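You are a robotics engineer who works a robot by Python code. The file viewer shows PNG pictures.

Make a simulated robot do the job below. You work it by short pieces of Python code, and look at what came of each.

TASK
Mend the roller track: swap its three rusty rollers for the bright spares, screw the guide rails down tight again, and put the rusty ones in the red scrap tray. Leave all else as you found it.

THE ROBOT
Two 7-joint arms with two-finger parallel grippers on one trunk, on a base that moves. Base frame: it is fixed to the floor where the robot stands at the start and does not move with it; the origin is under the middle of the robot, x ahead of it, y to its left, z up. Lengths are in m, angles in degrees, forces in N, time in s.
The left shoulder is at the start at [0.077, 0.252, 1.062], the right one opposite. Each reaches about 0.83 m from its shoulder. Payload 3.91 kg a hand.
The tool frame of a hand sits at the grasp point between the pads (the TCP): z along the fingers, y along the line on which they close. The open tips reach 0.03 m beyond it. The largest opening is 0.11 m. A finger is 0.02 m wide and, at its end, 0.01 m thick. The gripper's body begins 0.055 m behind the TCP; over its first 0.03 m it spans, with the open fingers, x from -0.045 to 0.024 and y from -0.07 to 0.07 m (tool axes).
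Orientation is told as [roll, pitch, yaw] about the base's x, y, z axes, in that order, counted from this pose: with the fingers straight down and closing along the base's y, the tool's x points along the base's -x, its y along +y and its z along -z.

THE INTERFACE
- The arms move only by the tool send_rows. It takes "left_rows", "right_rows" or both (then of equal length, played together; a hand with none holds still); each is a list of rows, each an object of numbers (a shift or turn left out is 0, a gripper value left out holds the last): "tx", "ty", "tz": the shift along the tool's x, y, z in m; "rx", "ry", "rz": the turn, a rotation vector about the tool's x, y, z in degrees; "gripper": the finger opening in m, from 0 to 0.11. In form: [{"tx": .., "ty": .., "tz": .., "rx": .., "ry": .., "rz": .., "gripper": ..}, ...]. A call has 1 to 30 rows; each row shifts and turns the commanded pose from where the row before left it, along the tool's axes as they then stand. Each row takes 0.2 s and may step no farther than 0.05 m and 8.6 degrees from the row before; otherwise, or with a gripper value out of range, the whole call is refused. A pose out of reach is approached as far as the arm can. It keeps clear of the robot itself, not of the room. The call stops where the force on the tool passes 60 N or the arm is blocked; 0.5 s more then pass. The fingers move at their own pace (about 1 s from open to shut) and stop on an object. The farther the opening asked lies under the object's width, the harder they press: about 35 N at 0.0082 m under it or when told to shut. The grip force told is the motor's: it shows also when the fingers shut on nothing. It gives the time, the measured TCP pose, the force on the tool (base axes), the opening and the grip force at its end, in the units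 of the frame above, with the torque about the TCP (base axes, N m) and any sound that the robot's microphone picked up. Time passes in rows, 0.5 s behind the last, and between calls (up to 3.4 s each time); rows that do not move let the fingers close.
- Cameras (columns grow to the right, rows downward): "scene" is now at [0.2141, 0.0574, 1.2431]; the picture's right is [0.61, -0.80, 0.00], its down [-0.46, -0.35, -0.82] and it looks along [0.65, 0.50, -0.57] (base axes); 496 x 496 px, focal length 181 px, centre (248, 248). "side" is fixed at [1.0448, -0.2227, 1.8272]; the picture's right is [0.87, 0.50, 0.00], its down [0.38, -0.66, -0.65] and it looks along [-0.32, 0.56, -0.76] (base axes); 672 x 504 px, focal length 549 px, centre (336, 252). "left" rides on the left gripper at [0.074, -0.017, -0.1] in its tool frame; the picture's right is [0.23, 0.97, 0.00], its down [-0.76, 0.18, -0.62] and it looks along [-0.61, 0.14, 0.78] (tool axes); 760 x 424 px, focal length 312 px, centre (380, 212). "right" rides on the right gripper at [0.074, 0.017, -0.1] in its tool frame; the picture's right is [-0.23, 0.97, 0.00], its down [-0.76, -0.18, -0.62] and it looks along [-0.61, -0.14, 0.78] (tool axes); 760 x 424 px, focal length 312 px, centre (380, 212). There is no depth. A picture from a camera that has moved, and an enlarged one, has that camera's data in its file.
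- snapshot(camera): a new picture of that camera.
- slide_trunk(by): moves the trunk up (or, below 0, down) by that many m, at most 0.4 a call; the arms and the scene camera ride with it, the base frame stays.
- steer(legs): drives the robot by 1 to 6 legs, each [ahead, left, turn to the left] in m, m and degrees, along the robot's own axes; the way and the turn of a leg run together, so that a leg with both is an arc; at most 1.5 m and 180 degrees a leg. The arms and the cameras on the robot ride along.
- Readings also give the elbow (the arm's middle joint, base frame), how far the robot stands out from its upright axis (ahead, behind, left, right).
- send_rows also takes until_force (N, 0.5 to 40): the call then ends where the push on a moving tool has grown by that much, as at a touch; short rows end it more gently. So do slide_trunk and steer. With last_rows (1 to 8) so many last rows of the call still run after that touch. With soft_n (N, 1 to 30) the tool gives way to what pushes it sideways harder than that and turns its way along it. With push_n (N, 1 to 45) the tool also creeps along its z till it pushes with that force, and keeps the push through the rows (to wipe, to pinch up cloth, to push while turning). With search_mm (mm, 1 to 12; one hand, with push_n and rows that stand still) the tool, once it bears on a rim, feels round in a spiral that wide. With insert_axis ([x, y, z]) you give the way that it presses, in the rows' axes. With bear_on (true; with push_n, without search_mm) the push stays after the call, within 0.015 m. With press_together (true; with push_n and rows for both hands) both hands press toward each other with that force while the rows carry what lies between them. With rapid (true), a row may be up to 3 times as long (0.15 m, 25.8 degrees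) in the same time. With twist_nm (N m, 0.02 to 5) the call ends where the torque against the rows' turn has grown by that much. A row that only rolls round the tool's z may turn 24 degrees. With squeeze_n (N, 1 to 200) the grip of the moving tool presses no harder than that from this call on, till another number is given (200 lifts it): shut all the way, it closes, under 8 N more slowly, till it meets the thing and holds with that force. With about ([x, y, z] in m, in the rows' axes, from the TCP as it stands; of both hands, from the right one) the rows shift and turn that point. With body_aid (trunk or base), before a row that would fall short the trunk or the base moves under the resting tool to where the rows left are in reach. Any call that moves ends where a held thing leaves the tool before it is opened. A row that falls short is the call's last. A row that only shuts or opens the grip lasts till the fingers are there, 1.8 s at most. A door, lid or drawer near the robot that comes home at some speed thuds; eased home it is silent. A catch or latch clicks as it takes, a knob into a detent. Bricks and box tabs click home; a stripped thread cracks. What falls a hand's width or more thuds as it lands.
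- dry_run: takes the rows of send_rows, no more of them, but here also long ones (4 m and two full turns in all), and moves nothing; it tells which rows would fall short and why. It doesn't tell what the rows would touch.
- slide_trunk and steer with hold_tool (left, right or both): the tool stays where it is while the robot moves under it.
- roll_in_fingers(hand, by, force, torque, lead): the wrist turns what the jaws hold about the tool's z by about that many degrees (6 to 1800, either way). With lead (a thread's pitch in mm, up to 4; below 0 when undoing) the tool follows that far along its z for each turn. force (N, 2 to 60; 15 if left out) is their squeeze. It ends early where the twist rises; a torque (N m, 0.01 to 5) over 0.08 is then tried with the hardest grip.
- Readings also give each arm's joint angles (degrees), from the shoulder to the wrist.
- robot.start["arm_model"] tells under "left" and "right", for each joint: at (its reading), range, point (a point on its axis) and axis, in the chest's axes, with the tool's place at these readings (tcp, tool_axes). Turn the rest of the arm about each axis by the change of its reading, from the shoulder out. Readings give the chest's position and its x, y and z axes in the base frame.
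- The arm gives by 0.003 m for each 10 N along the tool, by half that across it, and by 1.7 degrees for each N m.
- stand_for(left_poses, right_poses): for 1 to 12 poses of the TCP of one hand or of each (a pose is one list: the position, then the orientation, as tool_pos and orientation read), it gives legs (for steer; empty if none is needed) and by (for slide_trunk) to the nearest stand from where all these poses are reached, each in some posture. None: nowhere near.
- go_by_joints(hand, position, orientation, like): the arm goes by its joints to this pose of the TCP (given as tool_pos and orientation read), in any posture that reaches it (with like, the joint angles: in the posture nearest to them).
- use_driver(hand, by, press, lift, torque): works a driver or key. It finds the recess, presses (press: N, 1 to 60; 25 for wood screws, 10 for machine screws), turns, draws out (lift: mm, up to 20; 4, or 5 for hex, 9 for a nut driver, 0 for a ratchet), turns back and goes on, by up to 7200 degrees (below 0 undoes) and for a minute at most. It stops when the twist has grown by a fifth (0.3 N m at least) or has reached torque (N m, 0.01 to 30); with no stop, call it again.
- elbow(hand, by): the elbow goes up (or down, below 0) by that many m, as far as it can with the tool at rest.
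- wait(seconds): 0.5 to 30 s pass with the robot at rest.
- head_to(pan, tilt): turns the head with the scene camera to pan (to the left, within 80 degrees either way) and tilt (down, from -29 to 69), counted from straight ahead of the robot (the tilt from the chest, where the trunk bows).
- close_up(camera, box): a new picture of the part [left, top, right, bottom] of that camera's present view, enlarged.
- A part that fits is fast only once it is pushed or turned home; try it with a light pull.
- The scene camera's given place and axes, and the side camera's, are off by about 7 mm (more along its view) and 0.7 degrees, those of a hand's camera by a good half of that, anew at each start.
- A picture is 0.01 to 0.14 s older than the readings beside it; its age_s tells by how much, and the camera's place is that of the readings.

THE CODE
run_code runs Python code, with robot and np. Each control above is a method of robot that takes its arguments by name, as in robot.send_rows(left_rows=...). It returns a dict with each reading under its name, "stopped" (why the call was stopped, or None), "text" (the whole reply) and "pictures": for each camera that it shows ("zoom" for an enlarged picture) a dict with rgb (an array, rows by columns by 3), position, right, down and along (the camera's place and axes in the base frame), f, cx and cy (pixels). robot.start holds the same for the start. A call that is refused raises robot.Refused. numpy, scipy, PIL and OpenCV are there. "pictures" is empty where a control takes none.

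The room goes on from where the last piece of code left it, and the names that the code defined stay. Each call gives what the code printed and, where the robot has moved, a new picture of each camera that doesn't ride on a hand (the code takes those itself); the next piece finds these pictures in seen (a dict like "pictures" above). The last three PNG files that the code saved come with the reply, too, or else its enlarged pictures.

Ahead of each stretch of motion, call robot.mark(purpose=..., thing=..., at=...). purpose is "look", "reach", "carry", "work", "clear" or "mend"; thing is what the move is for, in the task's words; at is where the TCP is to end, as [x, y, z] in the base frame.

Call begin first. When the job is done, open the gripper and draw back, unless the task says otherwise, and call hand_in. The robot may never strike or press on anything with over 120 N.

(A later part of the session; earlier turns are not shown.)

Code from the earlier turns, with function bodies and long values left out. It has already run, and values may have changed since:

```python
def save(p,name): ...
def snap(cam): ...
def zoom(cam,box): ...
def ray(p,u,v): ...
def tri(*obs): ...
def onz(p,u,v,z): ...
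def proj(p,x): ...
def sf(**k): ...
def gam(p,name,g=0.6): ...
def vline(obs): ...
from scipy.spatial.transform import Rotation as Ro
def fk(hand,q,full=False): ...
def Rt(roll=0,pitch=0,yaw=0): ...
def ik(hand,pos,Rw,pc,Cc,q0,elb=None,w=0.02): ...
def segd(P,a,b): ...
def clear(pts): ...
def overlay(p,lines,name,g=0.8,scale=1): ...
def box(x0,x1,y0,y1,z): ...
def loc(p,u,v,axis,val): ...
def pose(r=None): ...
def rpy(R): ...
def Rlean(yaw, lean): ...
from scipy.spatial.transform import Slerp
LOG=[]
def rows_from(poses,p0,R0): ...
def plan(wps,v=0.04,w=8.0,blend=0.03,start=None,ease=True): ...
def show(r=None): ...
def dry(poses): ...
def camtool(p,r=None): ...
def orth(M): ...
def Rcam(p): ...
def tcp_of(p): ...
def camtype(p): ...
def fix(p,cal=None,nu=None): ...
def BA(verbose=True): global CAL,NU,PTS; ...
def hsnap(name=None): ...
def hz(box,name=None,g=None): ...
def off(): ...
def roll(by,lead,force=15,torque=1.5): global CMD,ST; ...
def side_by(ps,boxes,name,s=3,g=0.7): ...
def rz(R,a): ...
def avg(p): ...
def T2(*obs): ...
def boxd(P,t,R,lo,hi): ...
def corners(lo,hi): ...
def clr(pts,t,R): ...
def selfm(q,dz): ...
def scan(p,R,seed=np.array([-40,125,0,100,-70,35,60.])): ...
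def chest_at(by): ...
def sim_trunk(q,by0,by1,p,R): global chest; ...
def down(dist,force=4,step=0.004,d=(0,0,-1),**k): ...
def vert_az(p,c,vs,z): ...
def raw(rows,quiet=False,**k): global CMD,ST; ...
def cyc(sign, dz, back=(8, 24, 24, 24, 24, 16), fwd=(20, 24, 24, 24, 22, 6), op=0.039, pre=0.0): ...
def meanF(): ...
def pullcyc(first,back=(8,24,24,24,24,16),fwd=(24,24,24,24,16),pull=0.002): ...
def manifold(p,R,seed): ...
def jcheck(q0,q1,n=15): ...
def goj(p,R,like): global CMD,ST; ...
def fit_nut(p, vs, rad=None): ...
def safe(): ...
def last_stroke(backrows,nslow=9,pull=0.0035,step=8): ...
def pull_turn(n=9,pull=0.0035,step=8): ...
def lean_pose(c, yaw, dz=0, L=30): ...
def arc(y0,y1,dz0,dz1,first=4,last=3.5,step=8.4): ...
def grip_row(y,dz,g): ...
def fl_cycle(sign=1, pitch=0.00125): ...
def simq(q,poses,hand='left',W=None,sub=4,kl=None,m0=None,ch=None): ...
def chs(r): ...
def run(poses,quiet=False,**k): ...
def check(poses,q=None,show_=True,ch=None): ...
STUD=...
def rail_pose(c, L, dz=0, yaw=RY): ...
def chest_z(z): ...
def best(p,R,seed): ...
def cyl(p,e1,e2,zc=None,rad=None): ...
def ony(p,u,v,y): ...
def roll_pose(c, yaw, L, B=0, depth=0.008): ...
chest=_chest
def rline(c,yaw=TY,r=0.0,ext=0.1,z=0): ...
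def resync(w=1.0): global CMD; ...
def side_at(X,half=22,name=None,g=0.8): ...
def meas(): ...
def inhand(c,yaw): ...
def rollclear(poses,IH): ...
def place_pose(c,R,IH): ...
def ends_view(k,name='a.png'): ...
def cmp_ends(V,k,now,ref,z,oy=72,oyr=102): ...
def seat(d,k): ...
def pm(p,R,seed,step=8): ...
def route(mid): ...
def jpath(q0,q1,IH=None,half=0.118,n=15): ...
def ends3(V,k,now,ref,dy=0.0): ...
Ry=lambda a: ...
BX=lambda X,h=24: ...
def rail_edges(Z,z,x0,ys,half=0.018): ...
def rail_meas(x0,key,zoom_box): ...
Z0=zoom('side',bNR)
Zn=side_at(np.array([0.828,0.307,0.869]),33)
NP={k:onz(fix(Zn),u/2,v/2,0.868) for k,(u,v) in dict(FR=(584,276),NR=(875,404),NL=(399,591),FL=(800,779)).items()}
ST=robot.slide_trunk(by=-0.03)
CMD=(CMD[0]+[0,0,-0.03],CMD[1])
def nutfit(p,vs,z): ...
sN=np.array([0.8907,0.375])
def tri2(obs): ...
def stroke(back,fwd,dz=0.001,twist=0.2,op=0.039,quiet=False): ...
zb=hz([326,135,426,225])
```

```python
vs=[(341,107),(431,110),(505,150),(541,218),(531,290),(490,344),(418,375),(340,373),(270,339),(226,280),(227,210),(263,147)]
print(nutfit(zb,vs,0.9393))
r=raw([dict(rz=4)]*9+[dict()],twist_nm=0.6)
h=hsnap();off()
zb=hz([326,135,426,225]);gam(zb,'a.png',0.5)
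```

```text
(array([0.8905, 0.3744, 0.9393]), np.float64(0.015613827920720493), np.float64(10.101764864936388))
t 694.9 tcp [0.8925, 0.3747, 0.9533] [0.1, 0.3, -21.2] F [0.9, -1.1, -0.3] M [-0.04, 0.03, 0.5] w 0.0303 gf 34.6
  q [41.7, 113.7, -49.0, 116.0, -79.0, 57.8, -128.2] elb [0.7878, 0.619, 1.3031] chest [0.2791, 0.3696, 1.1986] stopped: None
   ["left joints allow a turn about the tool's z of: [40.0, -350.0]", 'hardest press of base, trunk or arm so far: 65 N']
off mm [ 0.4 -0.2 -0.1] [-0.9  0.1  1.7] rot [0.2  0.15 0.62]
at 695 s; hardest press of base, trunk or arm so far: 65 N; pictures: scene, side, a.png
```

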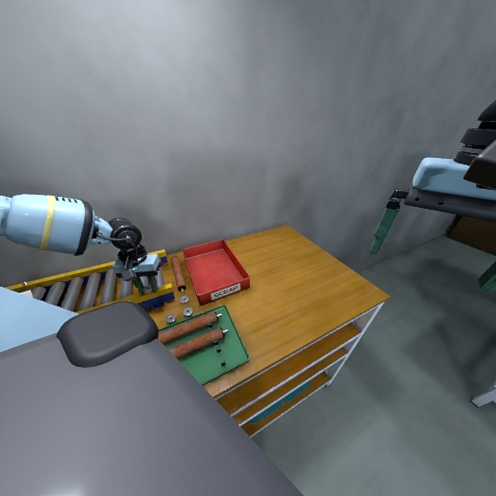

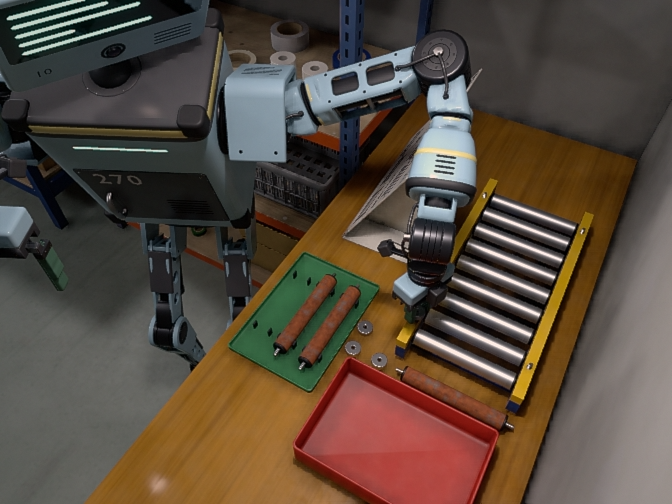

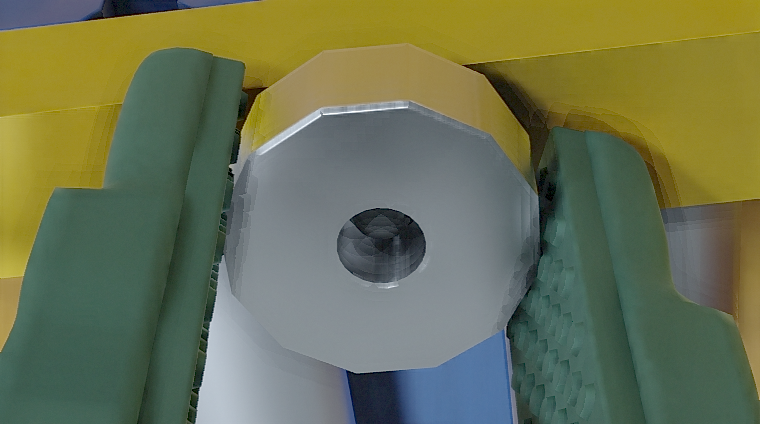

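```python
vs=[(321,108),(409,101),(490,134),(537,196),(538,268),(505,328),(438,366),(358,373),(283,346),(231,292),(222,224),(253,153)]
print(nutfit(zb,vs,0.9393))
resync()
p,R=CMD
# next nut: FR slot; choose the pick yaw so that the wrist is wound back for the far right stud (yaw 110 there)
for yaw in (0,30,90,120,150,180):
    g=np.array([*NP['FR'][:2],0.8835]);Rg=Rt(yaw=yaw)
    print(yaw,best(g,Rg,[-13,124,-20,125,-94,29,106-180+yaw]))
for yaw in (-10,30,70,110,130,150,180,200):
    print('FR',yaw,best(np.array([*STUD['FR'],0.955]),Rt(yaw=yaw),[-38,113,12,45,-44,68,-155+yaw]),clr(ik('left',np.array([*STUD['FR'],0.955]),Rt(yaw=yaw),*chest(),np.array([-38,113,12,45,-44,68,-155+yaw]))[2],np.array([*STUD['FR'],0.955]),Rt(yaw=yaw)).round(3))
```

```text
(array([0.8901, 0.3754, 0.9393]), np.float64(0.015630466972686746), np.float64(11.332467091040487))
0 q[ -2. 120. -23. 128. -95.  36. -75.] clr 0.067 margin 16
30 q[ -2. 120. -23. 128. -95.  36. -45.] clr 0.068 margin 16
90 q[ -2. 120. -23. 128. -95.  36.  15.] clr 0.068 margin 16
120 q[ -2. 120. -23. 128. -95.  36.  45.] clr 0.068 margin 16
150 q[ -2. 120. -23. 128. -95.  36.  74.] clr 0.068 margin 16
180 q[ -2. 120. -23. 128. -95.  36. 104.] clr 0.068 margin 16
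FR -10 q[ -36.  122.  -11.   46.  -19.   63. -174.] clr 0.100 margin 25 [0.073 0.282 0.243 0.019]
FR 30 q[ -36.  122.  -11.   46.  -19.   63. -134.] clr 0.100 margin 25 [0.073 0.314 0.243 0.019]
FR 70 q[-36. 122. -11.  46. -19.  63. -94.] clr 0.100 margin 25 [0.073 0.316 0.243 0.014]
FR 110 q[-36. 122. -11.  46. -19.  63. -54.] clr 0.100 margin 25 [0.073 0.32  0.243 0.011]
FR 130 q[-36. 122. -11.  46. -19.  63. -34.] clr 0.100 margin 25 [ 0.073  0.326  0.243 -0.012]
FR 150 q[-36. 122. -11.  46. -19.  63. -14.] clr 0.100 margin 25 [ 0.073  0.329  0.243 -0.025]
FR 180 q[-36. 122. -11.  46. -19.  63.  16.] clr 0.100 margin 25 [ 0.073  0.326  0.243 -0.021]
FR 200 q[-36. 122. -11.  46. -19.  63.  36.] clr 0.100 margin 25 [ 0.073  0.318  0.243 -0.014]
at 695 s; hardest press of base, trunk or arm so far: 65 N; pictures: none, as the robot has not moved
```

```python
VS={'FR':[(590,181),(650,195),(689,234),(702,288),(685,335),(642,368),(577,377),(521,361),(480,321),(466,270),(484,222),(530,190)],
    'NL':[(378,490),(438,491),(490,521),(517,571),(513,623),(481,669),(423,696),(361,692),(307,661),(280,610),(285,555),(321,512)],
    'FL':[(807,673),(868,691),(911,735),(922,793),(903,844),(857,879),(793,887),(734,868),(690,826),(679,768),(698,716),(746,681)]}
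NV={}
for k in VS:
    C,r,va=nutfit(Zn,[(u/2,v/2) for u,v in VS[k]],0.866);NV[k]=(C,va);print(k,C,r,va,NP[k])
C,va=NV['FR'];yaw=(va+15+15)%30-15;print(yaw)
g=np.array([C[0]+0.0008,C[1]+0.0005,0.8835]);Rg=Rt(yaw=yaw)
def to_slot(g,Rg,p,R,start=None):
    return plan([(p+[0,0,0.035],R,0.04),(g+[0.008,0.004,0.1],Rg,0.04),(g+[0,0,0.026],Rg,0.04)],v=0.034,blend=0.03,start=start)
pl=to_slot(g,Rg,p,R)
fin=plan([(g,Rg,None)],start=pl[-1][:2])
check(pl+fin)
for dz in (0.03,0.06,0.09):
    q1,e=selfm(ST['left_joint angles'],dz);print(q1.round(),end=' ');check(pl+fin,q1)
```

```text
FR [0.8012 0.3343 0.866 ] 0.015815431366370106 -5.416329028498922 [0.8015 0.3333 0.868 ]
NL [0.8019 0.2797 0.866 ] 0.015773112073231545 9.656559704363666 [0.8024 0.2786 0.868 ]
FL [0.86   0.2804 0.866 ] 0.01572857802390296 -6.989765707204839 [0.8603 0.2793 0.868 ]
9.583670971501078
n 12 clear [0.007 0.133 0.193 0.244] at [11  3  1  0] ens [0.007, 0.007, -0.005] err 0.0 q [  28.  103.  -40.  128. -101.   57.  -70.] elb [0.818 0.589 1.247] margin J4 13
[  31.  118.  -44.  116.  -74.   51. -130.] n 12 clear [0.048 0.133 0.203 0.244] at [11  3  1  0] ens [0.048, 0.034, 0.015] err 0.0 q [  5. 114. -26. 128. -97.  43. -67.] elb [0.819 0.542 1.302] margin J4 13
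[  20.  125.  -40.  116.  -66.   42. -135.] n 12 clear [0.089 0.133 0.216 0.244] at [0 3 1 0] ens [0.089, 0.043, 0.074] err 0.0 q [-19. 145. -27. 128. -77.   6. -72.] elb [0.779 0.378 1.378] margin J2 2
[   9.  133.  -39.  116.  -52.   33. -144.] n 12 clear [0.103 0.133 0.232 0.244] at [0 3 1 0] ens [0.098, 0.052, 0.093] err 0.0 q [-19. 145. -27. 128. -77.   6. -72.] elb [0.779 0.378 1.378] margin J2 2
at 695 s; hardest press of base, trunk or arm so far: 65 N; pictures: none, as the robot has not moved
```

```python
robot.mark(purpose='clear',thing='thumb nut on the near right stud',at=[float(a) for a in p+[0,0,0.03]])
run([(p,R,0.04)]+plan([(p+[0,0,0.03],R,0.04)],v=0.02),quiet=True)
robot.mark(purpose='reach',thing='thumb nut for the far right stud',at=[float(a) for a in g])
ST=robot.elbow(hand='left',by=0.05);show();print(safe())
pl=plan([(g+[0.012,0.005,0.1],Rg,0.04),(g+[0,0,0.026],Rg,0.04)],v=0.034,blend=0.035)
fin=plan([(g,Rg,None)],start=pl[-1][:2]);check(pl+fin);check(pl)
for P,R_,gg in pl: print(P.round(3),round(rpy(R_)[2]))
```

```text
t 697.5 tcp [0.8901, 0.3753, 0.9847] [0.1, 0.3, -22.0] F [-0.2, 0.6, -0.8] M [0.02, 0.01, -0.05] w 0.0404 gf 0.2
  q [27.8, 125.0, -41.7, 116.7, -65.7, 49.1, -135.8] elb [0.7702, 0.5822, 1.3659] chest [0.279, 0.3695, 1.1987] stopped: None
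   ['hardest press of base, trunk or arm so far: 65 N']
[0.0904 0.1325 0.2095 0.2452]
n 11 clear [0.09  0.134 0.212 0.253] at [10  2  0  0] ens [0.089, 0.041, 0.044] err 0.0 q [ -9. 129. -24. 128. -91.  25. -65.] elb [0.807 0.466 1.353] margin J4 14
n 8 clear [0.092 0.134 0.212 0.253] at [0 2 0 0] ens [0.092, 0.058, 0.06] err 0.0 q [ -2. 131. -27. 130. -84.  27. -71.] elb [0.795 0.478 1.373] margin J4 14
[0.883 0.371 0.984] -18
[0.867 0.364 0.984] -11
[0.848 0.355 0.984] -4
[0.831 0.347 0.982] 4
[0.816 0.341 0.971] 10
[0.807 0.337 0.941] 10
[0.804 0.335 0.919] 10
[0.802 0.335 0.91 ] 10
at 698 s; hardest press of base, trunk or arm so far: 65 N; pictures: scene, side
```

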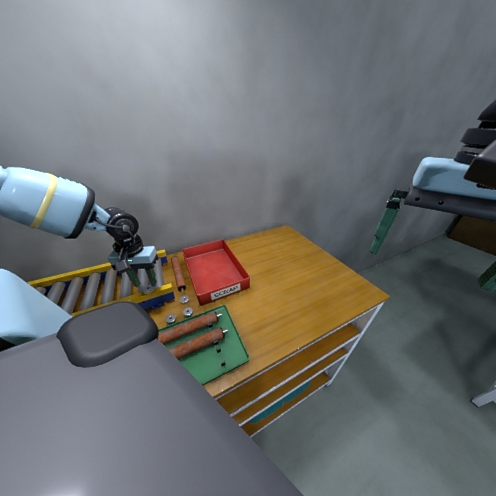

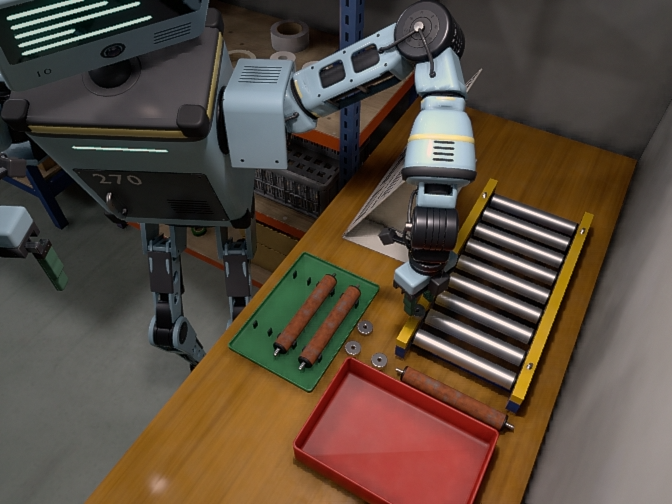

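```python
run(pl);print(safe())
h=hsnap('a.png');off();resync();h['cmd']=(CMD[0].copy(),CMD[1].copy())
zb=hz([333,125,413,185]);gam(zb,'b.png',0.7)
check(plan([(g,Rg,None)]))
```

```text
t 699.6 tcp [0.8017, 0.3367, 0.9091] [0.0, 0.0, 8.5] F [-0.3, -0.2, -0.5] M [-0.02, 0.03, 0.03] w 0.0404 gf 0.0
  q [-1.7, 131.3, -27.0, 129.9, -83.7, 26.4, -73.1] elb [0.793, 0.4788, 1.3734] chest [0.28, 0.3698, 1.1967] stopped: None
   ["left joints allow a turn about the tool's z of: [100.0, -270.0]", 'hardest press of base, trunk or arm so far: 65 N']
[0.0947 0.1526 0.2421 0.3345]
off mm [-0.3  1.9 -0.4] [-0.9  2.   0.5] rot [-0.07  0.24 -1.17]
n 3 clear [0.091 0.154 0.242 0.335] at [2 0 0 2] ens [0.091, 0.071, 0.07] err 0.0 q [ -8. 130. -24. 128. -91.  24. -65.] elb [0.806 0.465 1.353] margin J4 14
at 700 s; hardest press of base, trunk or arm so far: 65 N; pictures: scene, side, a.png, b.png
```

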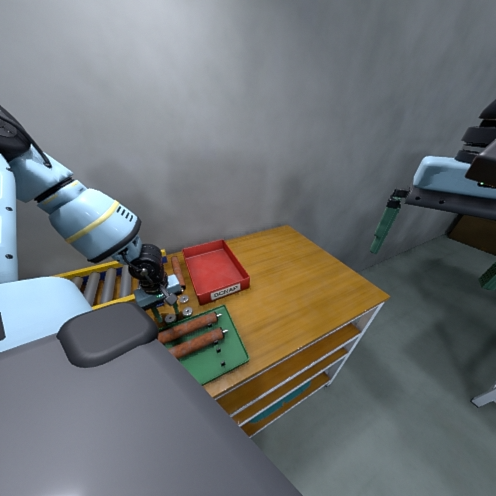

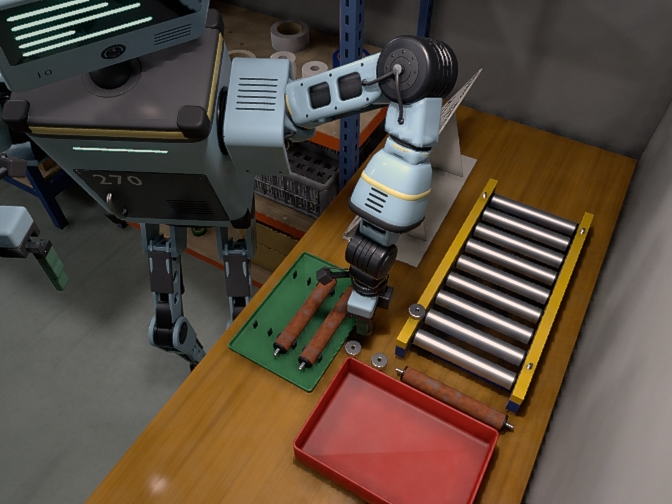

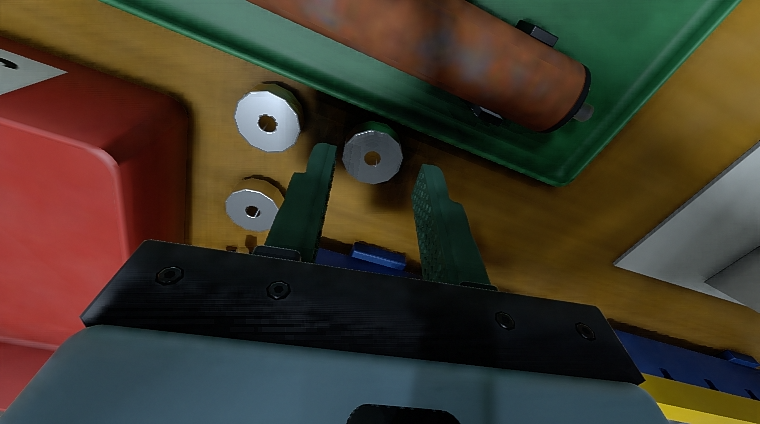

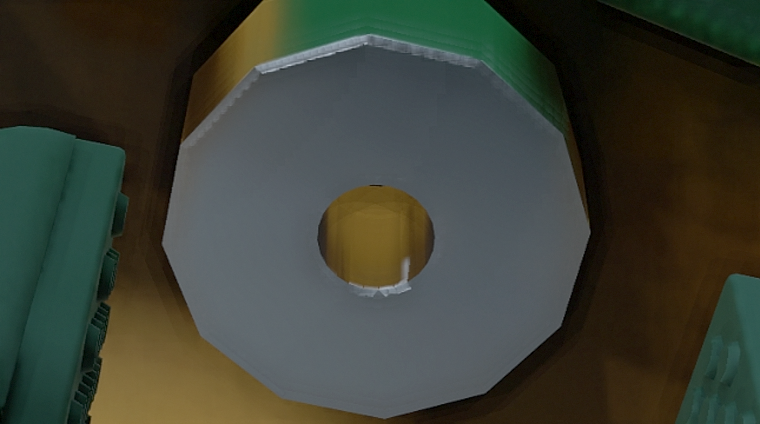

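```python
vs=[(368,35),(481,60),(563,133),(591,231),(562,326),(485,394),(385,418),(282,397),(200,334),(162,242),(180,143),(256,66)]
C,r,va=nutfit(zb,vs,0.866);print(C,r,va)
yaw=(va+15+15)%30-15
g=np.array([C[0],C[1],0.8835]);Rg=Rt(yaw=yaw)
pl=plan([(g,Rg,None)],v=0.011)
run(pl+[(g,Rg,0.0)]);print(safe())
h=hsnap();off();zb=hz([326,135,426,225]);gam(zb,'a.png',0.6)
resync(0.7);p,R=CMD
sF=np.array([1.1184,0.3717]);hv=np.array([*sF,0.975]);Rh=Rt(yaw=108)
sl=Slerp([0,1],Ro.from_matrix([R,Rh]))
pl=plan([(p+[0,0,0.06],R,None),(p+[0.04,0.002,0.112],sl(0.15).as_matrix(),None),(hv+[-0.02,-0.002,0.017],sl(0.95).as_matrix(),None),(hv,Rh,None)],v=0.036,blend=0.025)
q=check(pl)
o=simq(ST['left_joint angles'],pl)
for (qq,pts,e),P in zip(o,pl): print(qq.round(),pts[3].round(3),P[0].round(3),clr(pts,P[0],P[1]).round(3))
```

```text
[0.8015 0.3346 0.866 ] 0.016054828248635668 -7.357298125626425
t 701.4 tcp [0.8007, 0.3357, 0.8839] [-0.2, -0.2, 8.1] F [-0.1, -0.4, 1.4] M [0.03, 0.01, -0.02] w 0.031 gf 35.1
  q [-8.1, 129.5, -24.3, 128.5, -92.4, 24.5, -65.5] elb [0.8065, 0.467, 1.355] chest [0.2799, 0.3698, 1.1966] stopped: None
   ["left joints allow a turn about the tool's z of: [100.0, -240.0]", 'hardest press of base, trunk or arm so far: 65 N']
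[0.0891 0.156  0.243  0.3363]
off mm [-0.8  1.1  0.4] [-1.8  1.2  0.6] rot [-0.19 -0.11  0.32]
n 16 clear [0.094 0.15  0.229 0.014] at [ 0  3  4 15] ens [0.094, 0.082, 0.079] err 0.0 q [-30. 120.  -8.  47. -28.  66. -52.] elb [0.84  0.457 1.268] margin J4 13
[ -4. 131. -26. 130. -87.  25. -70.] [0.798 0.472 1.367] [0.801 0.335 0.9  ] [0.094 0.154 0.243 0.337]
[  3. 133. -28. 131. -79.  29. -78.] [0.783 0.49  1.387] [0.801 0.335 0.93 ] [0.101 0.151 0.24  0.336]
[ 11. 134. -31. 130. -70.  34. -82.] [0.769 0.514 1.401] [0.814 0.336 0.962] [0.109 0.151 0.235 0.323]
[ 16. 134. -32. 126. -62.  39. -83.] [0.76  0.529 1.407] [0.837 0.337 0.987] [0.118 0.15  0.23  0.301]
[ 17. 134. -33. 122. -58.  41. -81.] [0.76  0.533 1.405] [0.86  0.34  0.995] [0.123 0.152 0.229 0.277]
[ 15. 133. -33. 116. -55.  43. -79.] [0.766 0.531 1.399] [0.886 0.343 0.995] [0.125 0.159 0.229 0.251]
[ 14. 131. -33. 111. -53.  44. -76.] [0.773 0.529 1.392] [0.912 0.346 0.995] [0.128 0.169 0.231 0.225]
[ 12. 130. -33. 105. -50.  46. -73.] [0.78  0.525 1.383] [0.937 0.35  0.994] [0.131 0.18  0.233 0.197]
[  9. 128. -32.  99. -47.  48. -70.] [0.787 0.521 1.374] [0.963 0.353 0.994] [0.134 0.194 0.234 0.17 ]
[  6. 127. -31.  93. -44.  50. -67.] [0.795 0.515 1.364] [0.989 0.356 0.994] [0.137 0.21  0.236 0.144]
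[  2. 125. -28.  86. -42.  52. -63.] [0.803 0.508 1.352] [1.014 0.359 0.993] [0.139 0.228 0.238 0.119]
[ -2. 124. -26.  78. -39.  55. -60.] [0.812 0.5   1.339] [1.04  0.362 0.993] [0.136 0.247 0.239 0.095]
[ -8. 122. -22.  70. -36.  58. -57.] [0.82  0.49  1.323] [1.066 0.366 0.992] [0.126 0.268 0.241 0.07 ]
[-16. 121. -17.  60. -33.  62. -53.] [0.829 0.477 1.303] [1.091 0.369 0.992] [0.116 0.29  0.242 0.042]
[-25. 120. -11.  52. -30.  65. -52.] [0.837 0.464 1.281] [1.11  0.371 0.982] [0.104 0.308 0.243 0.022]
[-30. 120.  -8.  47. -28.  66. -52.] [0.84  0.457 1.268] [1.118 0.372 0.975] [0.098 0.316 0.243 0.014]
at 701 s; hardest press of base, trunk or arm so far: 65 N; pictures: scene, side, a.png
```

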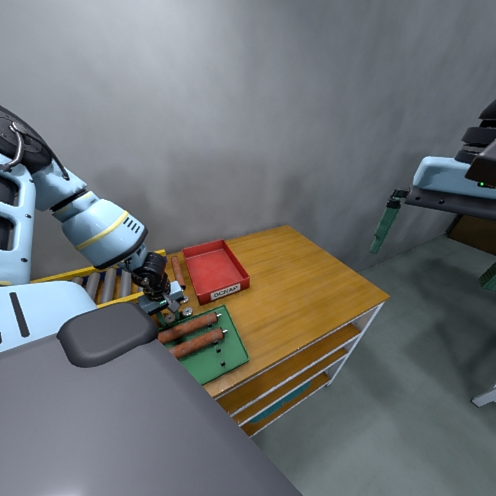

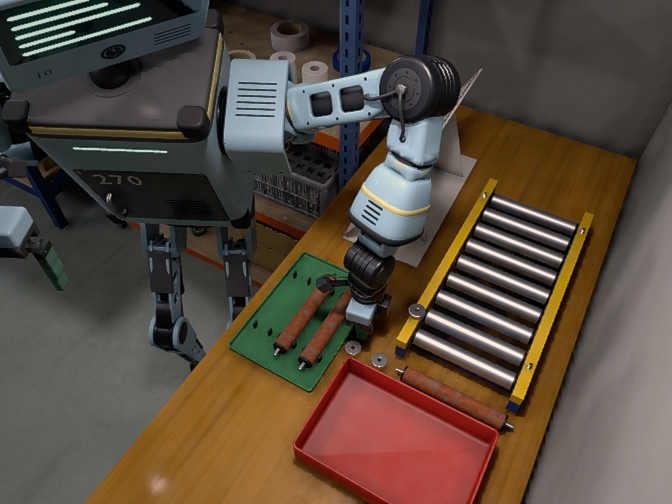

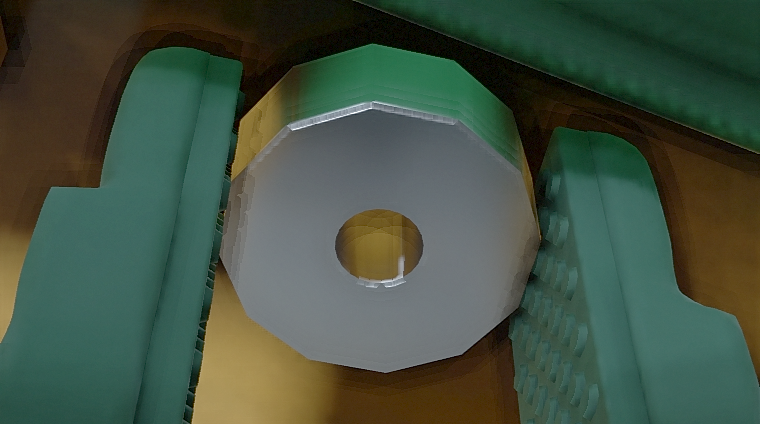

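```python
robot.mark(purpose='carry',thing='thumb nut for the far right stud',at=[sF[0],sF[1],0.9615])
run(pl);print(safe())
h=hsnap();off();resync();h['cmd']=(CMD[0].copy(),CMD[1].copy())
zb=hz([326,125,426,225]);gam(zb,'a.png',0.5)
Zs=side_at(np.array([*sF,0.955]),18,'b.png',0.55)
```

```text
t 705.0 tcp [1.1208, 0.3714, 0.974] [0.1, 0.3, 108.1] F [0.0, 0.3, -1.1] M [-0.01, 0.02, -0.03] w 0.0311 gf 35.2
  q [-32.8, 119.5, -6.0, 45.6, -27.8, 66.0, -52.6] elb [0.8391, 0.4551, 1.2643] chest [0.2804, 0.3712, 1.199] stopped: None
   ["left joints allow a turn about the tool's z of: [130.0, -250.0]", 'hardest press of base, trunk or arm so far: 65 N']
[0.0962 0.3181 0.242  0.0114]
off mm [ 2.4 -0.3 -1. ] [ 1.5 -1.  -0.7] rot [-0.38  0.03  0.06]
at 705 s; hardest press of base, trunk or arm so far: 65 N; pictures: scene, side, a.png, b.png
```

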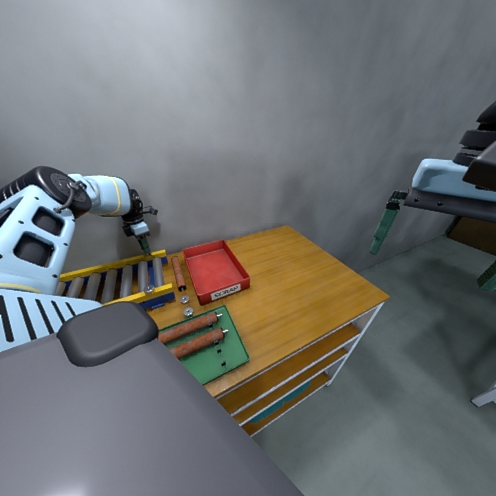

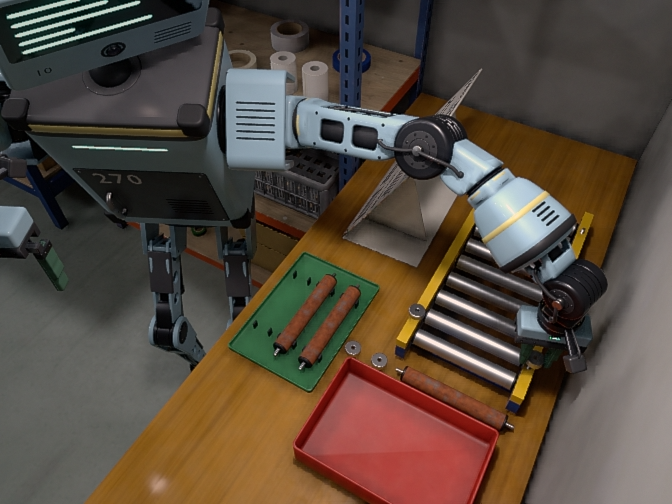

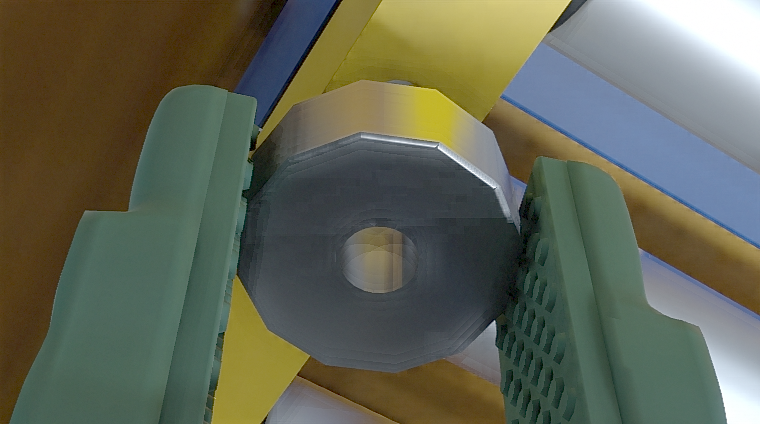

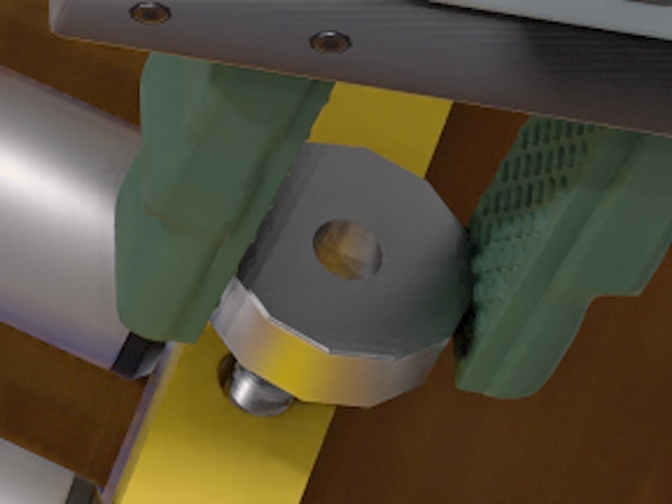

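```python
zt=CMD[0][2]-0.0178
X1=onz(fix(Zs),348,249,zt);X2=onz(fix(zb),379.5,259.5,zt);print(X1,X2,CMD[0],STUD['FR'])
vs=[(360,133),(438,143),(498,187),(523,246),(500,311),(460,352),(397,372),(328,367),(269,331),(239,276)]
print(nutfit(zb,vs,zt))
d=np.array([*STUD['FR'],0])-np.array([*(0.6*X1+0.4*X2)[:2],0]);print(d)
p,R=CMD;p=p+d*0.9
ps=[(p+[0,0,-z],R,None) for z in [0.002,0.005,0.008,0.010,0.012,0.014,0.016]]
run(ps,until_force=4)
h=hsnap();off()
zb=hz([326,135,426,225]);gam(zb,'a.png',0.5)
Zs=side_at(np.array([*sF,0.945]),15,'b.png',0.55)
```

```text
[1.1196 0.372  0.9563] [1.1205 0.3709 0.9563] [1.1203 0.3711 0.9741] [1.1182 0.3717]
(array([1.1206, 0.3711, 0.9563]), np.float64(0.01569107112944722), np.float64(7.3326014733298495))
[-0.0018  0.0002  0.    ]
t 706.5 tcp [1.1168, 0.3709, 0.9677] [0.0, 0.3, 108.0] F [0.4, 0.1, -0.2] M [-0.02, 0.03, 0.0] w 0.0311 gf 35.2
  q [-32.4, 119.3, -6.4, 47.2, -28.3, 64.7, -52.1] elb [0.842, 0.4586, 1.2614] chest [0.2803, 0.371, 1.1989] stopped: stopped in row 5 (left hand): the force on the tool changed by as much as was asked; the commanded pose now lies on the row's line, as far along as the tool got
   ["left joints allow a turn about the tool's z of: [130.0, -250.0]", 'hardest press of base, trunk or arm so far: 65 N', "stopped in row 5 (left hand): the force on the tool changed by as much as was asked; the commanded pose now lies on the row's line, as far along as the tool got"]
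off mm [0. 0. 0.] [-0.1  1.3  1.1] rot [-0.06 -0.13 -0.05]
at 707 s; hardest press of base, trunk or arm so far: 65 N; pictures: scene, side, a.png, b.png
```

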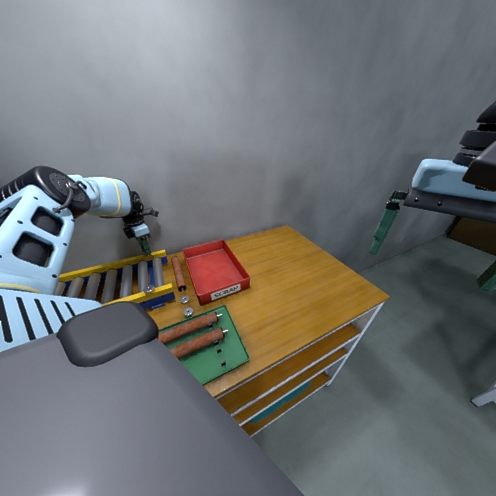

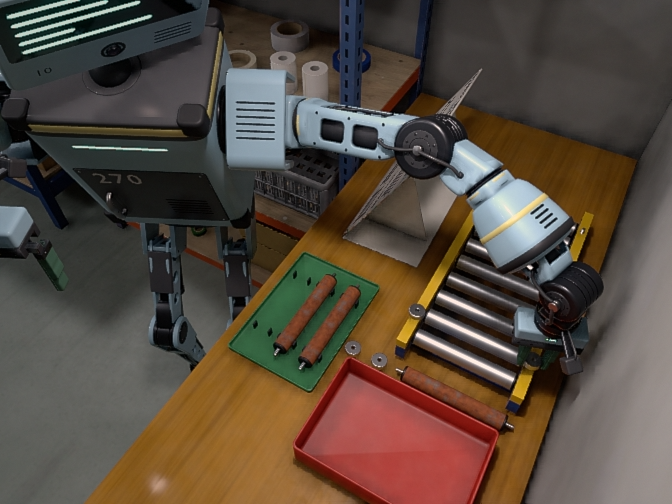

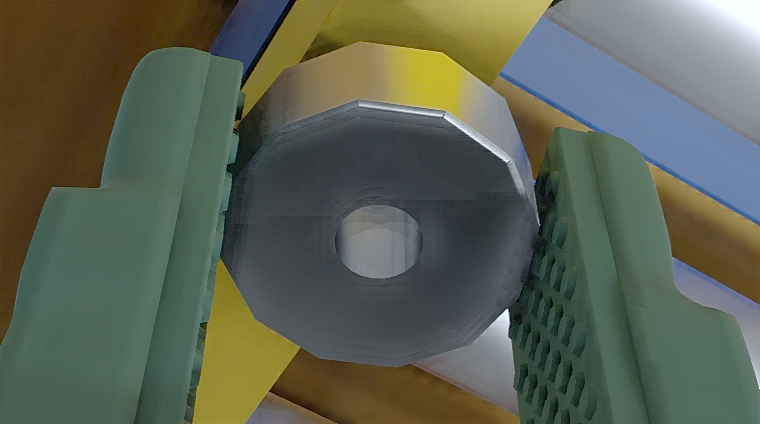

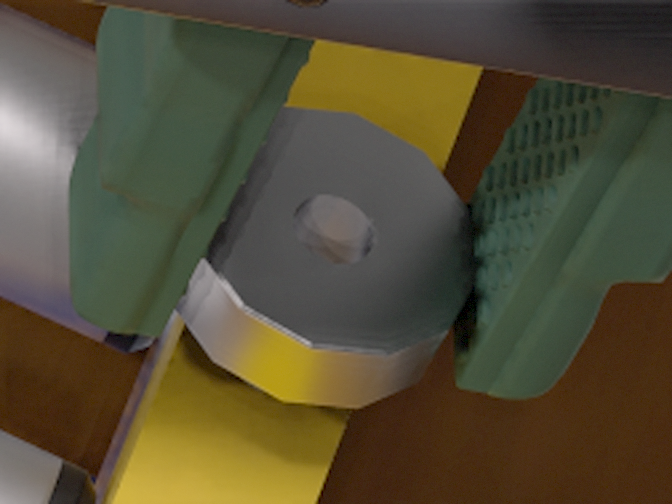

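```python
t,R=meas();zt=t[2]-0.0178
X1=onz(fix(Zs),336,228,zt);print(X1,t,STUD['FR'],onz(fix(Z0 if False else Zs),336,228,0.949))
```

```text
[1.1171 0.3709 0.9504] [1.1168 0.3715 0.9682] [1.1182 0.3717] [1.1172 0.3719 0.949 ]
at 707 s; hardest press of base, trunk or arm so far: 65 N; pictures: none, as the robot has not moved
```

```python
resync()
p,R=CMD;p=p+[0.0010,0.0005,0]
ps=[(p+[0,0,-z],R,None) for z in [-0.0003,0.001,0.003,0.005,0.007,0.009]]
run(ps,until_force=5)
h=hsnap();off()
Zs=side_at(np.array([*sF,0.945]),15,'b.png',0.55)
```

```text
t 708.4 tcp [1.1194, 0.3716, 0.9615] [-0.2, 0.2, 107.9] F [1.4, 2.0, 0.1] M [0.01, -0.01, -0.02] w 0.0311 gf 34.9
  q [-33.9, 119.2, -5.7, 46.7, -28.1, 64.1, -52.3] elb [0.8422, 0.4538, 1.2606] chest [0.2806, 0.3713, 1.199] stopped: stopped in row 6 (left hand): the force on the tool changed by as much as was asked; the commanded pose now lies on the row's line, as far along as the tool got
   ["left joints allow a turn about the tool's z of: [130.0, -250.0]", 'hardest press of base, trunk or arm so far: 65 N', "stopped in row 6 (left hand): the force on the tool changed by as much as was asked; the commanded pose now lies on the row's line, as far along as the tool got"]
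off mm [0. 0. 0.] [-0.8  1.3  0.7] rot [-0.04 -0.09  0.11]
at 708 s; hardest press of base, trunk or arm so far: 65 N; pictures: scene, side, b.png
```

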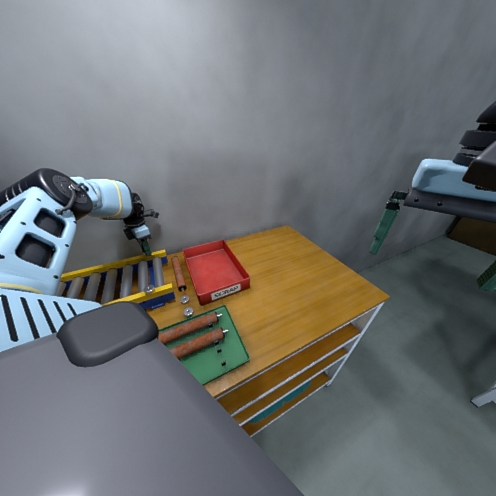

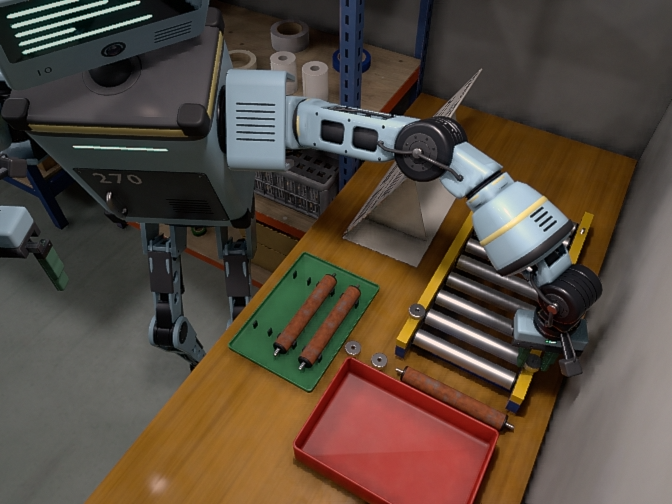

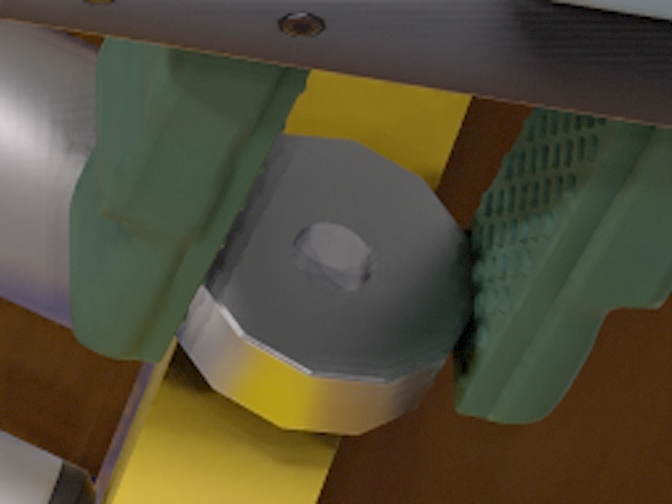

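```python
p,R=CMD
F120=(12,24,24,24,22,14);B120=(8,24,24,24,24,16)
F1=(10,24,24,24,22,14)
check([(p,rz(R,-a),None) for a in np.cumsum(F1)])
robot.mark(purpose='work',thing='thumb nut on the far right stud',at=[float(p[0]),float(p[1]),0.956])
d=R.T@np.array([0.0001,0.0003,0])
raw([dict(tx=float(d[0]),ty=float(d[1]))]+[dict(rz=a) for a in F1],push_n=4,twist_nm=0.3)
print(safe())
h=hsnap();off();resync()
Zs1=side_at(np.array([*sF,0.945]),15)
if safe()[0]>0.04 and not ST['stopped']:
    r=raw([dict(gripper=0.039),dict(rz=-8,tz=0.0005)]+[dict(rz=-a) for a in B120[1:]],quiet=True);print(np.round(r['left_joint angles']),safe())
    Zs2=side_at(np.array([*sF,0.945]),15)
    side_by([Zs,Zs2],[(130,80,530,480)]*2,'b.png',2,0.6)
```

```text
n 6 clear [0.073 0.283 0.241 0.013] at [5 5 5 1] ens [0.072, 0.07, 0.057] err 0.0 q [ -35.  113.   12.   46.  -46.   69. -164.] elb [0.846 0.48  1.242] margin J7 8
t 710.5 tcp [1.119, 0.3725, 0.9617] [0.1, -0.4, -10.0] F [0.9, 3.3, 2.2] M [0.05, 0.07, 0.05] w 0.0311 gf 35.4
  q [-34.6, 112.3, 11.7, 46.9, -47.3, 68.6, -163.6] elb [0.8428, 0.4826, 1.2436] chest [0.2803, 0.3713, 1.199] stopped: None
   ["left joints allow a turn about the tool's z of: [10.0, -360.0]", 'hardest press of base, trunk or arm so far: 65 N']
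[0.0724 0.2812 0.2406 0.0185]
off mm [-0.5  0.6  0.2] [-2.2  1.2  0.7] rot [0.17 0.06 0.12]
[-35. 119.  -3.  46. -29.  65. -50.] [0.0914 0.3207 0.2423 0.0103]
at 713 s; hardest press of base, trunk or arm so far: 65 N; pictures: scene, side, b.png
```

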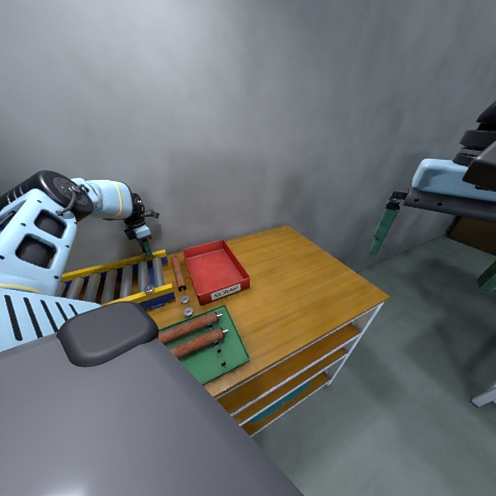

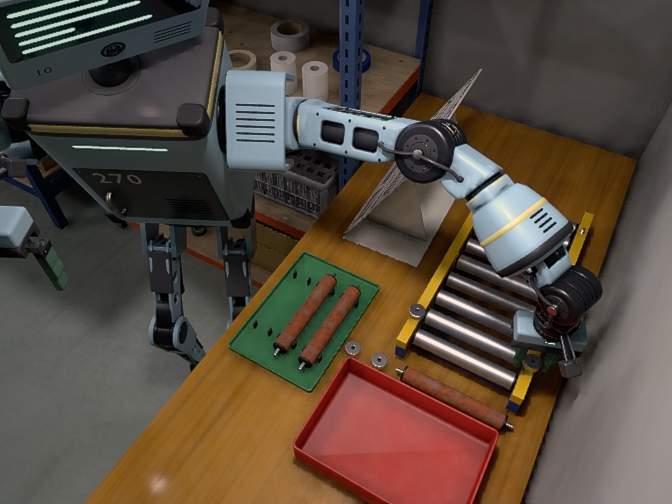

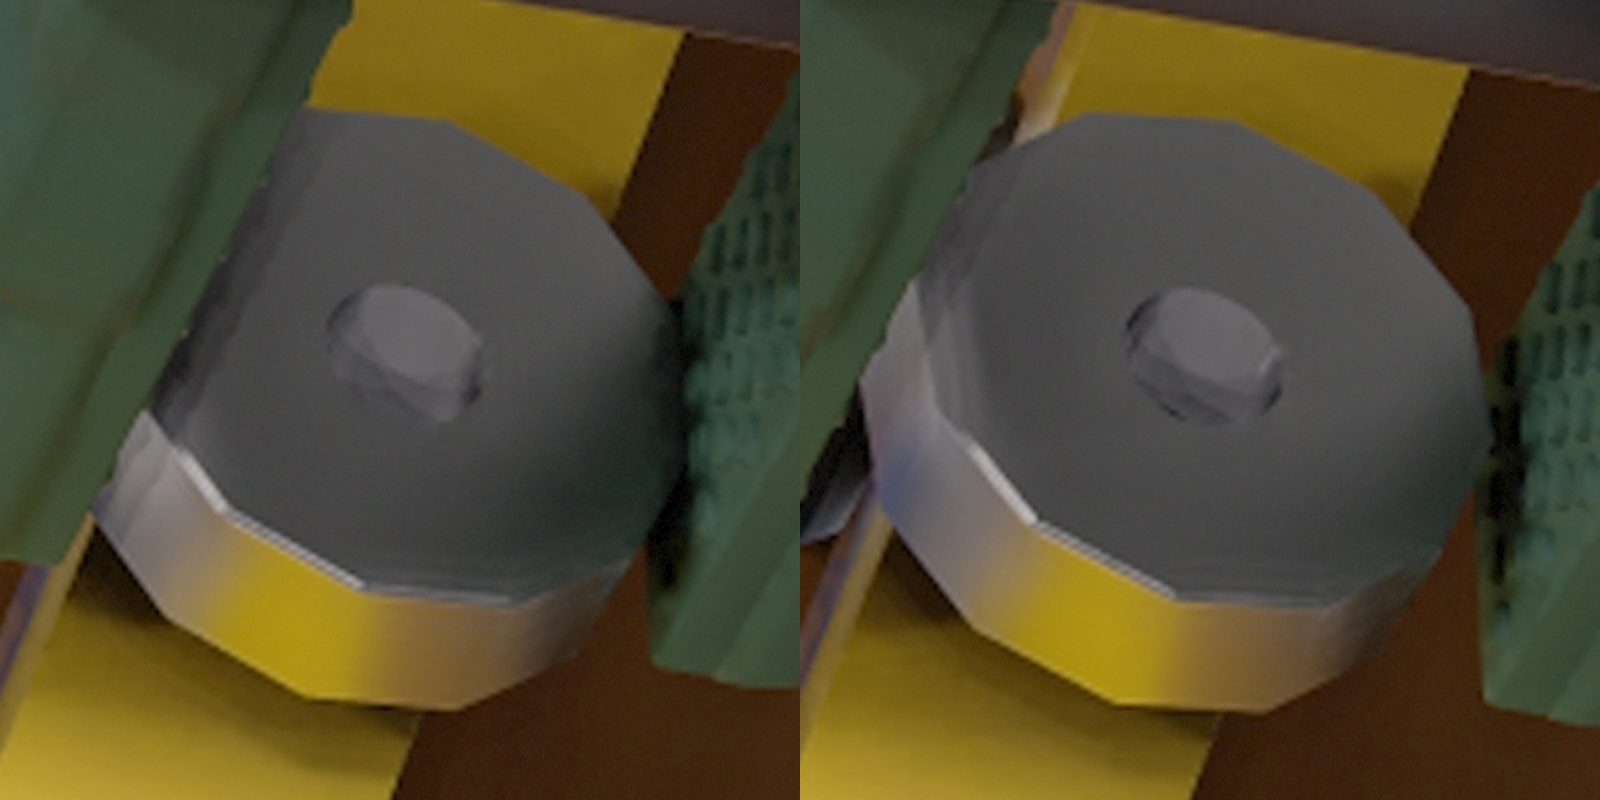

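```python
def line(r): print(r['clock'],r['left_tool_pos'],r['left_orientation'],'F',r['left_ft_force'],'Mz',r['left_moment'][2],'w',r['left_width'],np.round(r['left_joint angles']),safe().round(3),r['chest position'][2],(r['stopped'] or '')[:70])
r=raw([dict(gripper=0.0)]+[dict(rz=a) for a in F120],twist_nm=0.3,quiet=True);line(r)
n=2
while n<10 and not r['stopped'] and safe()[0]>0.04:
    zt=0.9612-0.00042*(n+1);dz=float(np.clip(r['left_tool_pos'][2]-zt,-0.001,0.0014))/2
    r=raw(cyc(1,-dz,B120,F120)*2,twist_nm=0.3,quiet=True);line(r);n+=2
print(n)
Zs3=side_at(np.array([*sF,0.945]),15,'b.png',0.6)
h=hsnap();off();zb=hz([326,135,426,225]);gam(zb,'a.png',0.5)
```

```text
715.0 [1.1173, 0.372, 0.9605] [0.2, 0.1, -10.1] F [-2.7, 1.2, 0.1] Mz 0.01 w 0.0287 [ -36.  112.   13.   46.  -48.   69. -164.] [0.071 0.281 0.241 0.018] 1.199 
723.0 [1.1173, 0.3711, 0.9588] [-0.1, -0.1, -10.4] F [1.3, 2.4, 2.6] Mz 0.03 w 0.0287 [ -38.  112.   14.   46.  -47.   69. -164.] [0.072 0.281 0.239 0.018] 1.2032 
730.7 [1.1181, 0.3714, 0.9596] [0.3, 0.0, -10.2] F [-3.6, 5.9, 1.3] Mz 0.0 w 0.0287 [ -38.  112.   16.   46.  -48.   69. -164.] [0.071 0.282 0.239 0.019] 1.2019 
739.6 [1.1181, 0.3719, 0.9579] [0.1, 0.0, -10.3] F [2.0, 1.9, 0.6] Mz 0.04 w 0.0305 [ -39.  112.   16.   46.  -49.   69. -164.] [0.069 0.282 0.238 0.018] 1.2025 
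747.7 [1.1179, 0.372, 0.9575] [0.1, -0.1, -10.0] F [1.9, 2.7, 0.7] Mz 0.01 w 0.0312 [ -38.  112.   16.   46.  -49.   69. -164.] [0.069 0.281 0.238 0.019] 1.2026 
10
off mm [-0.3 -0.8 -1.9] [-0.2 -0.5 -1.8] rot [0.01 0.29 0.15]
at 748 s; hardest press of base, trunk or arm so far: 65 N; pictures: scene, side, b.png, a.png
```

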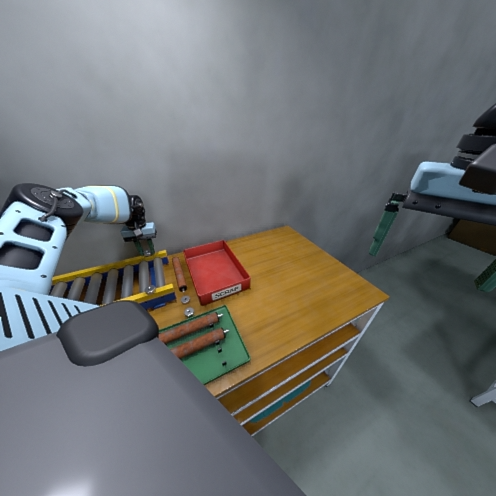

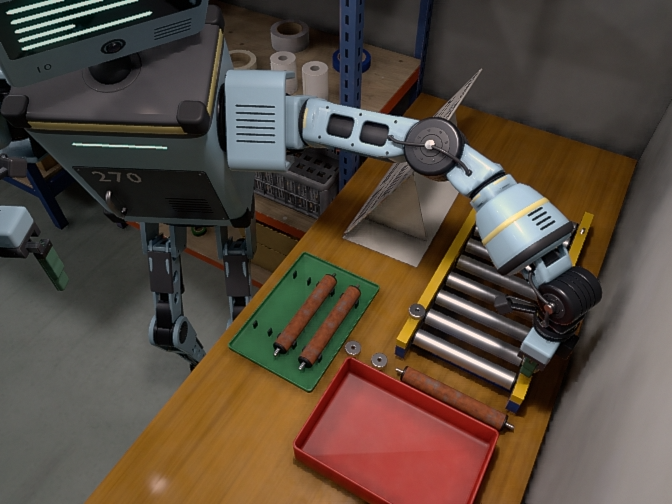

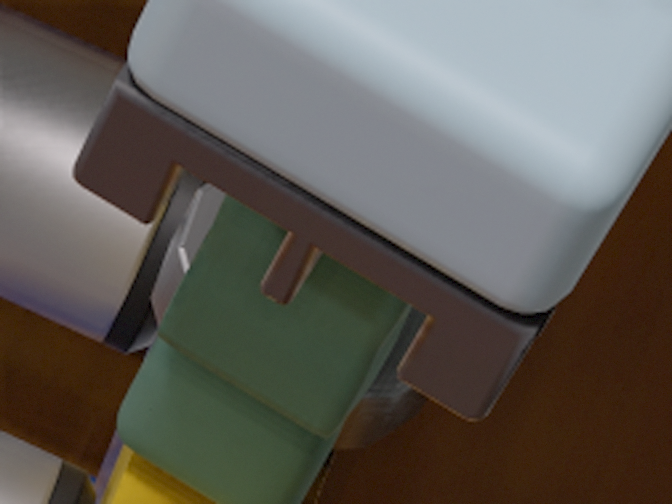

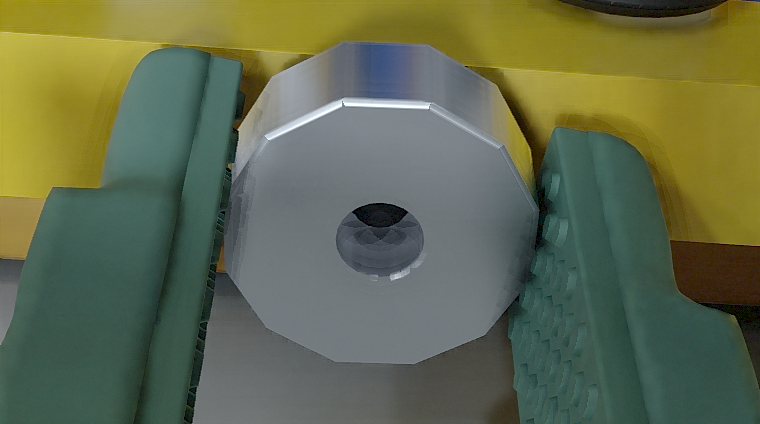

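```python
r=raw(cyc(1,-0.0009,B120,F120)*2,twist_nm=0.45,quiet=True);line(r)
def tighten(back,n,step=8,twist=0.5,dz=0.0):
    r=raw([dict(gripper=0.039),dict(rz=-back[0],tz=dz)]+[dict(rz=-a) for a in back[1:]],quiet=True);y0=r['left_orientation'][2]
    r=raw([dict(gripper=0.0)]+[dict(rz=step)]*n,twist_nm=twist,quiet=True);line(r);print('turned',(y0-r['left_orientation'][2])%360)
    return r
if not r['stopped']: r=tighten(B120,15)
h=hsnap();off();zb=hz([326,135,426,225]);gam(zb,'a.png',0.5)
```

```text
755.5 [1.1185, 0.3723, 0.9553] [0.1, -0.1, -10.2] F [0.8, 2.6, -0.2] Mz 0.03 w 0.0297 [ -39.  112.   17.   46.  -49.   69. -164.] [0.068 0.282 0.238 0.019] 1.2026 
762.3 [1.1186, 0.3717, 0.9538] [0.2, 0.2, -9.6] F [1.1, -0.7, 0.7] Mz 0.18 w 0.0289 [ -40.  112.   17.   45.  -48.   69. -164.] [0.07  0.284 0.24  0.018] 1.2025 
turned 119.5
off mm [ 0.4 -1.1 -3.8] [-0.1 -1.3 -1.7] rot [0.14 0.56 0.31]
at 762 s; hardest press of base, trunk or arm so far: 65 N; pictures: scene, side, a.png
```

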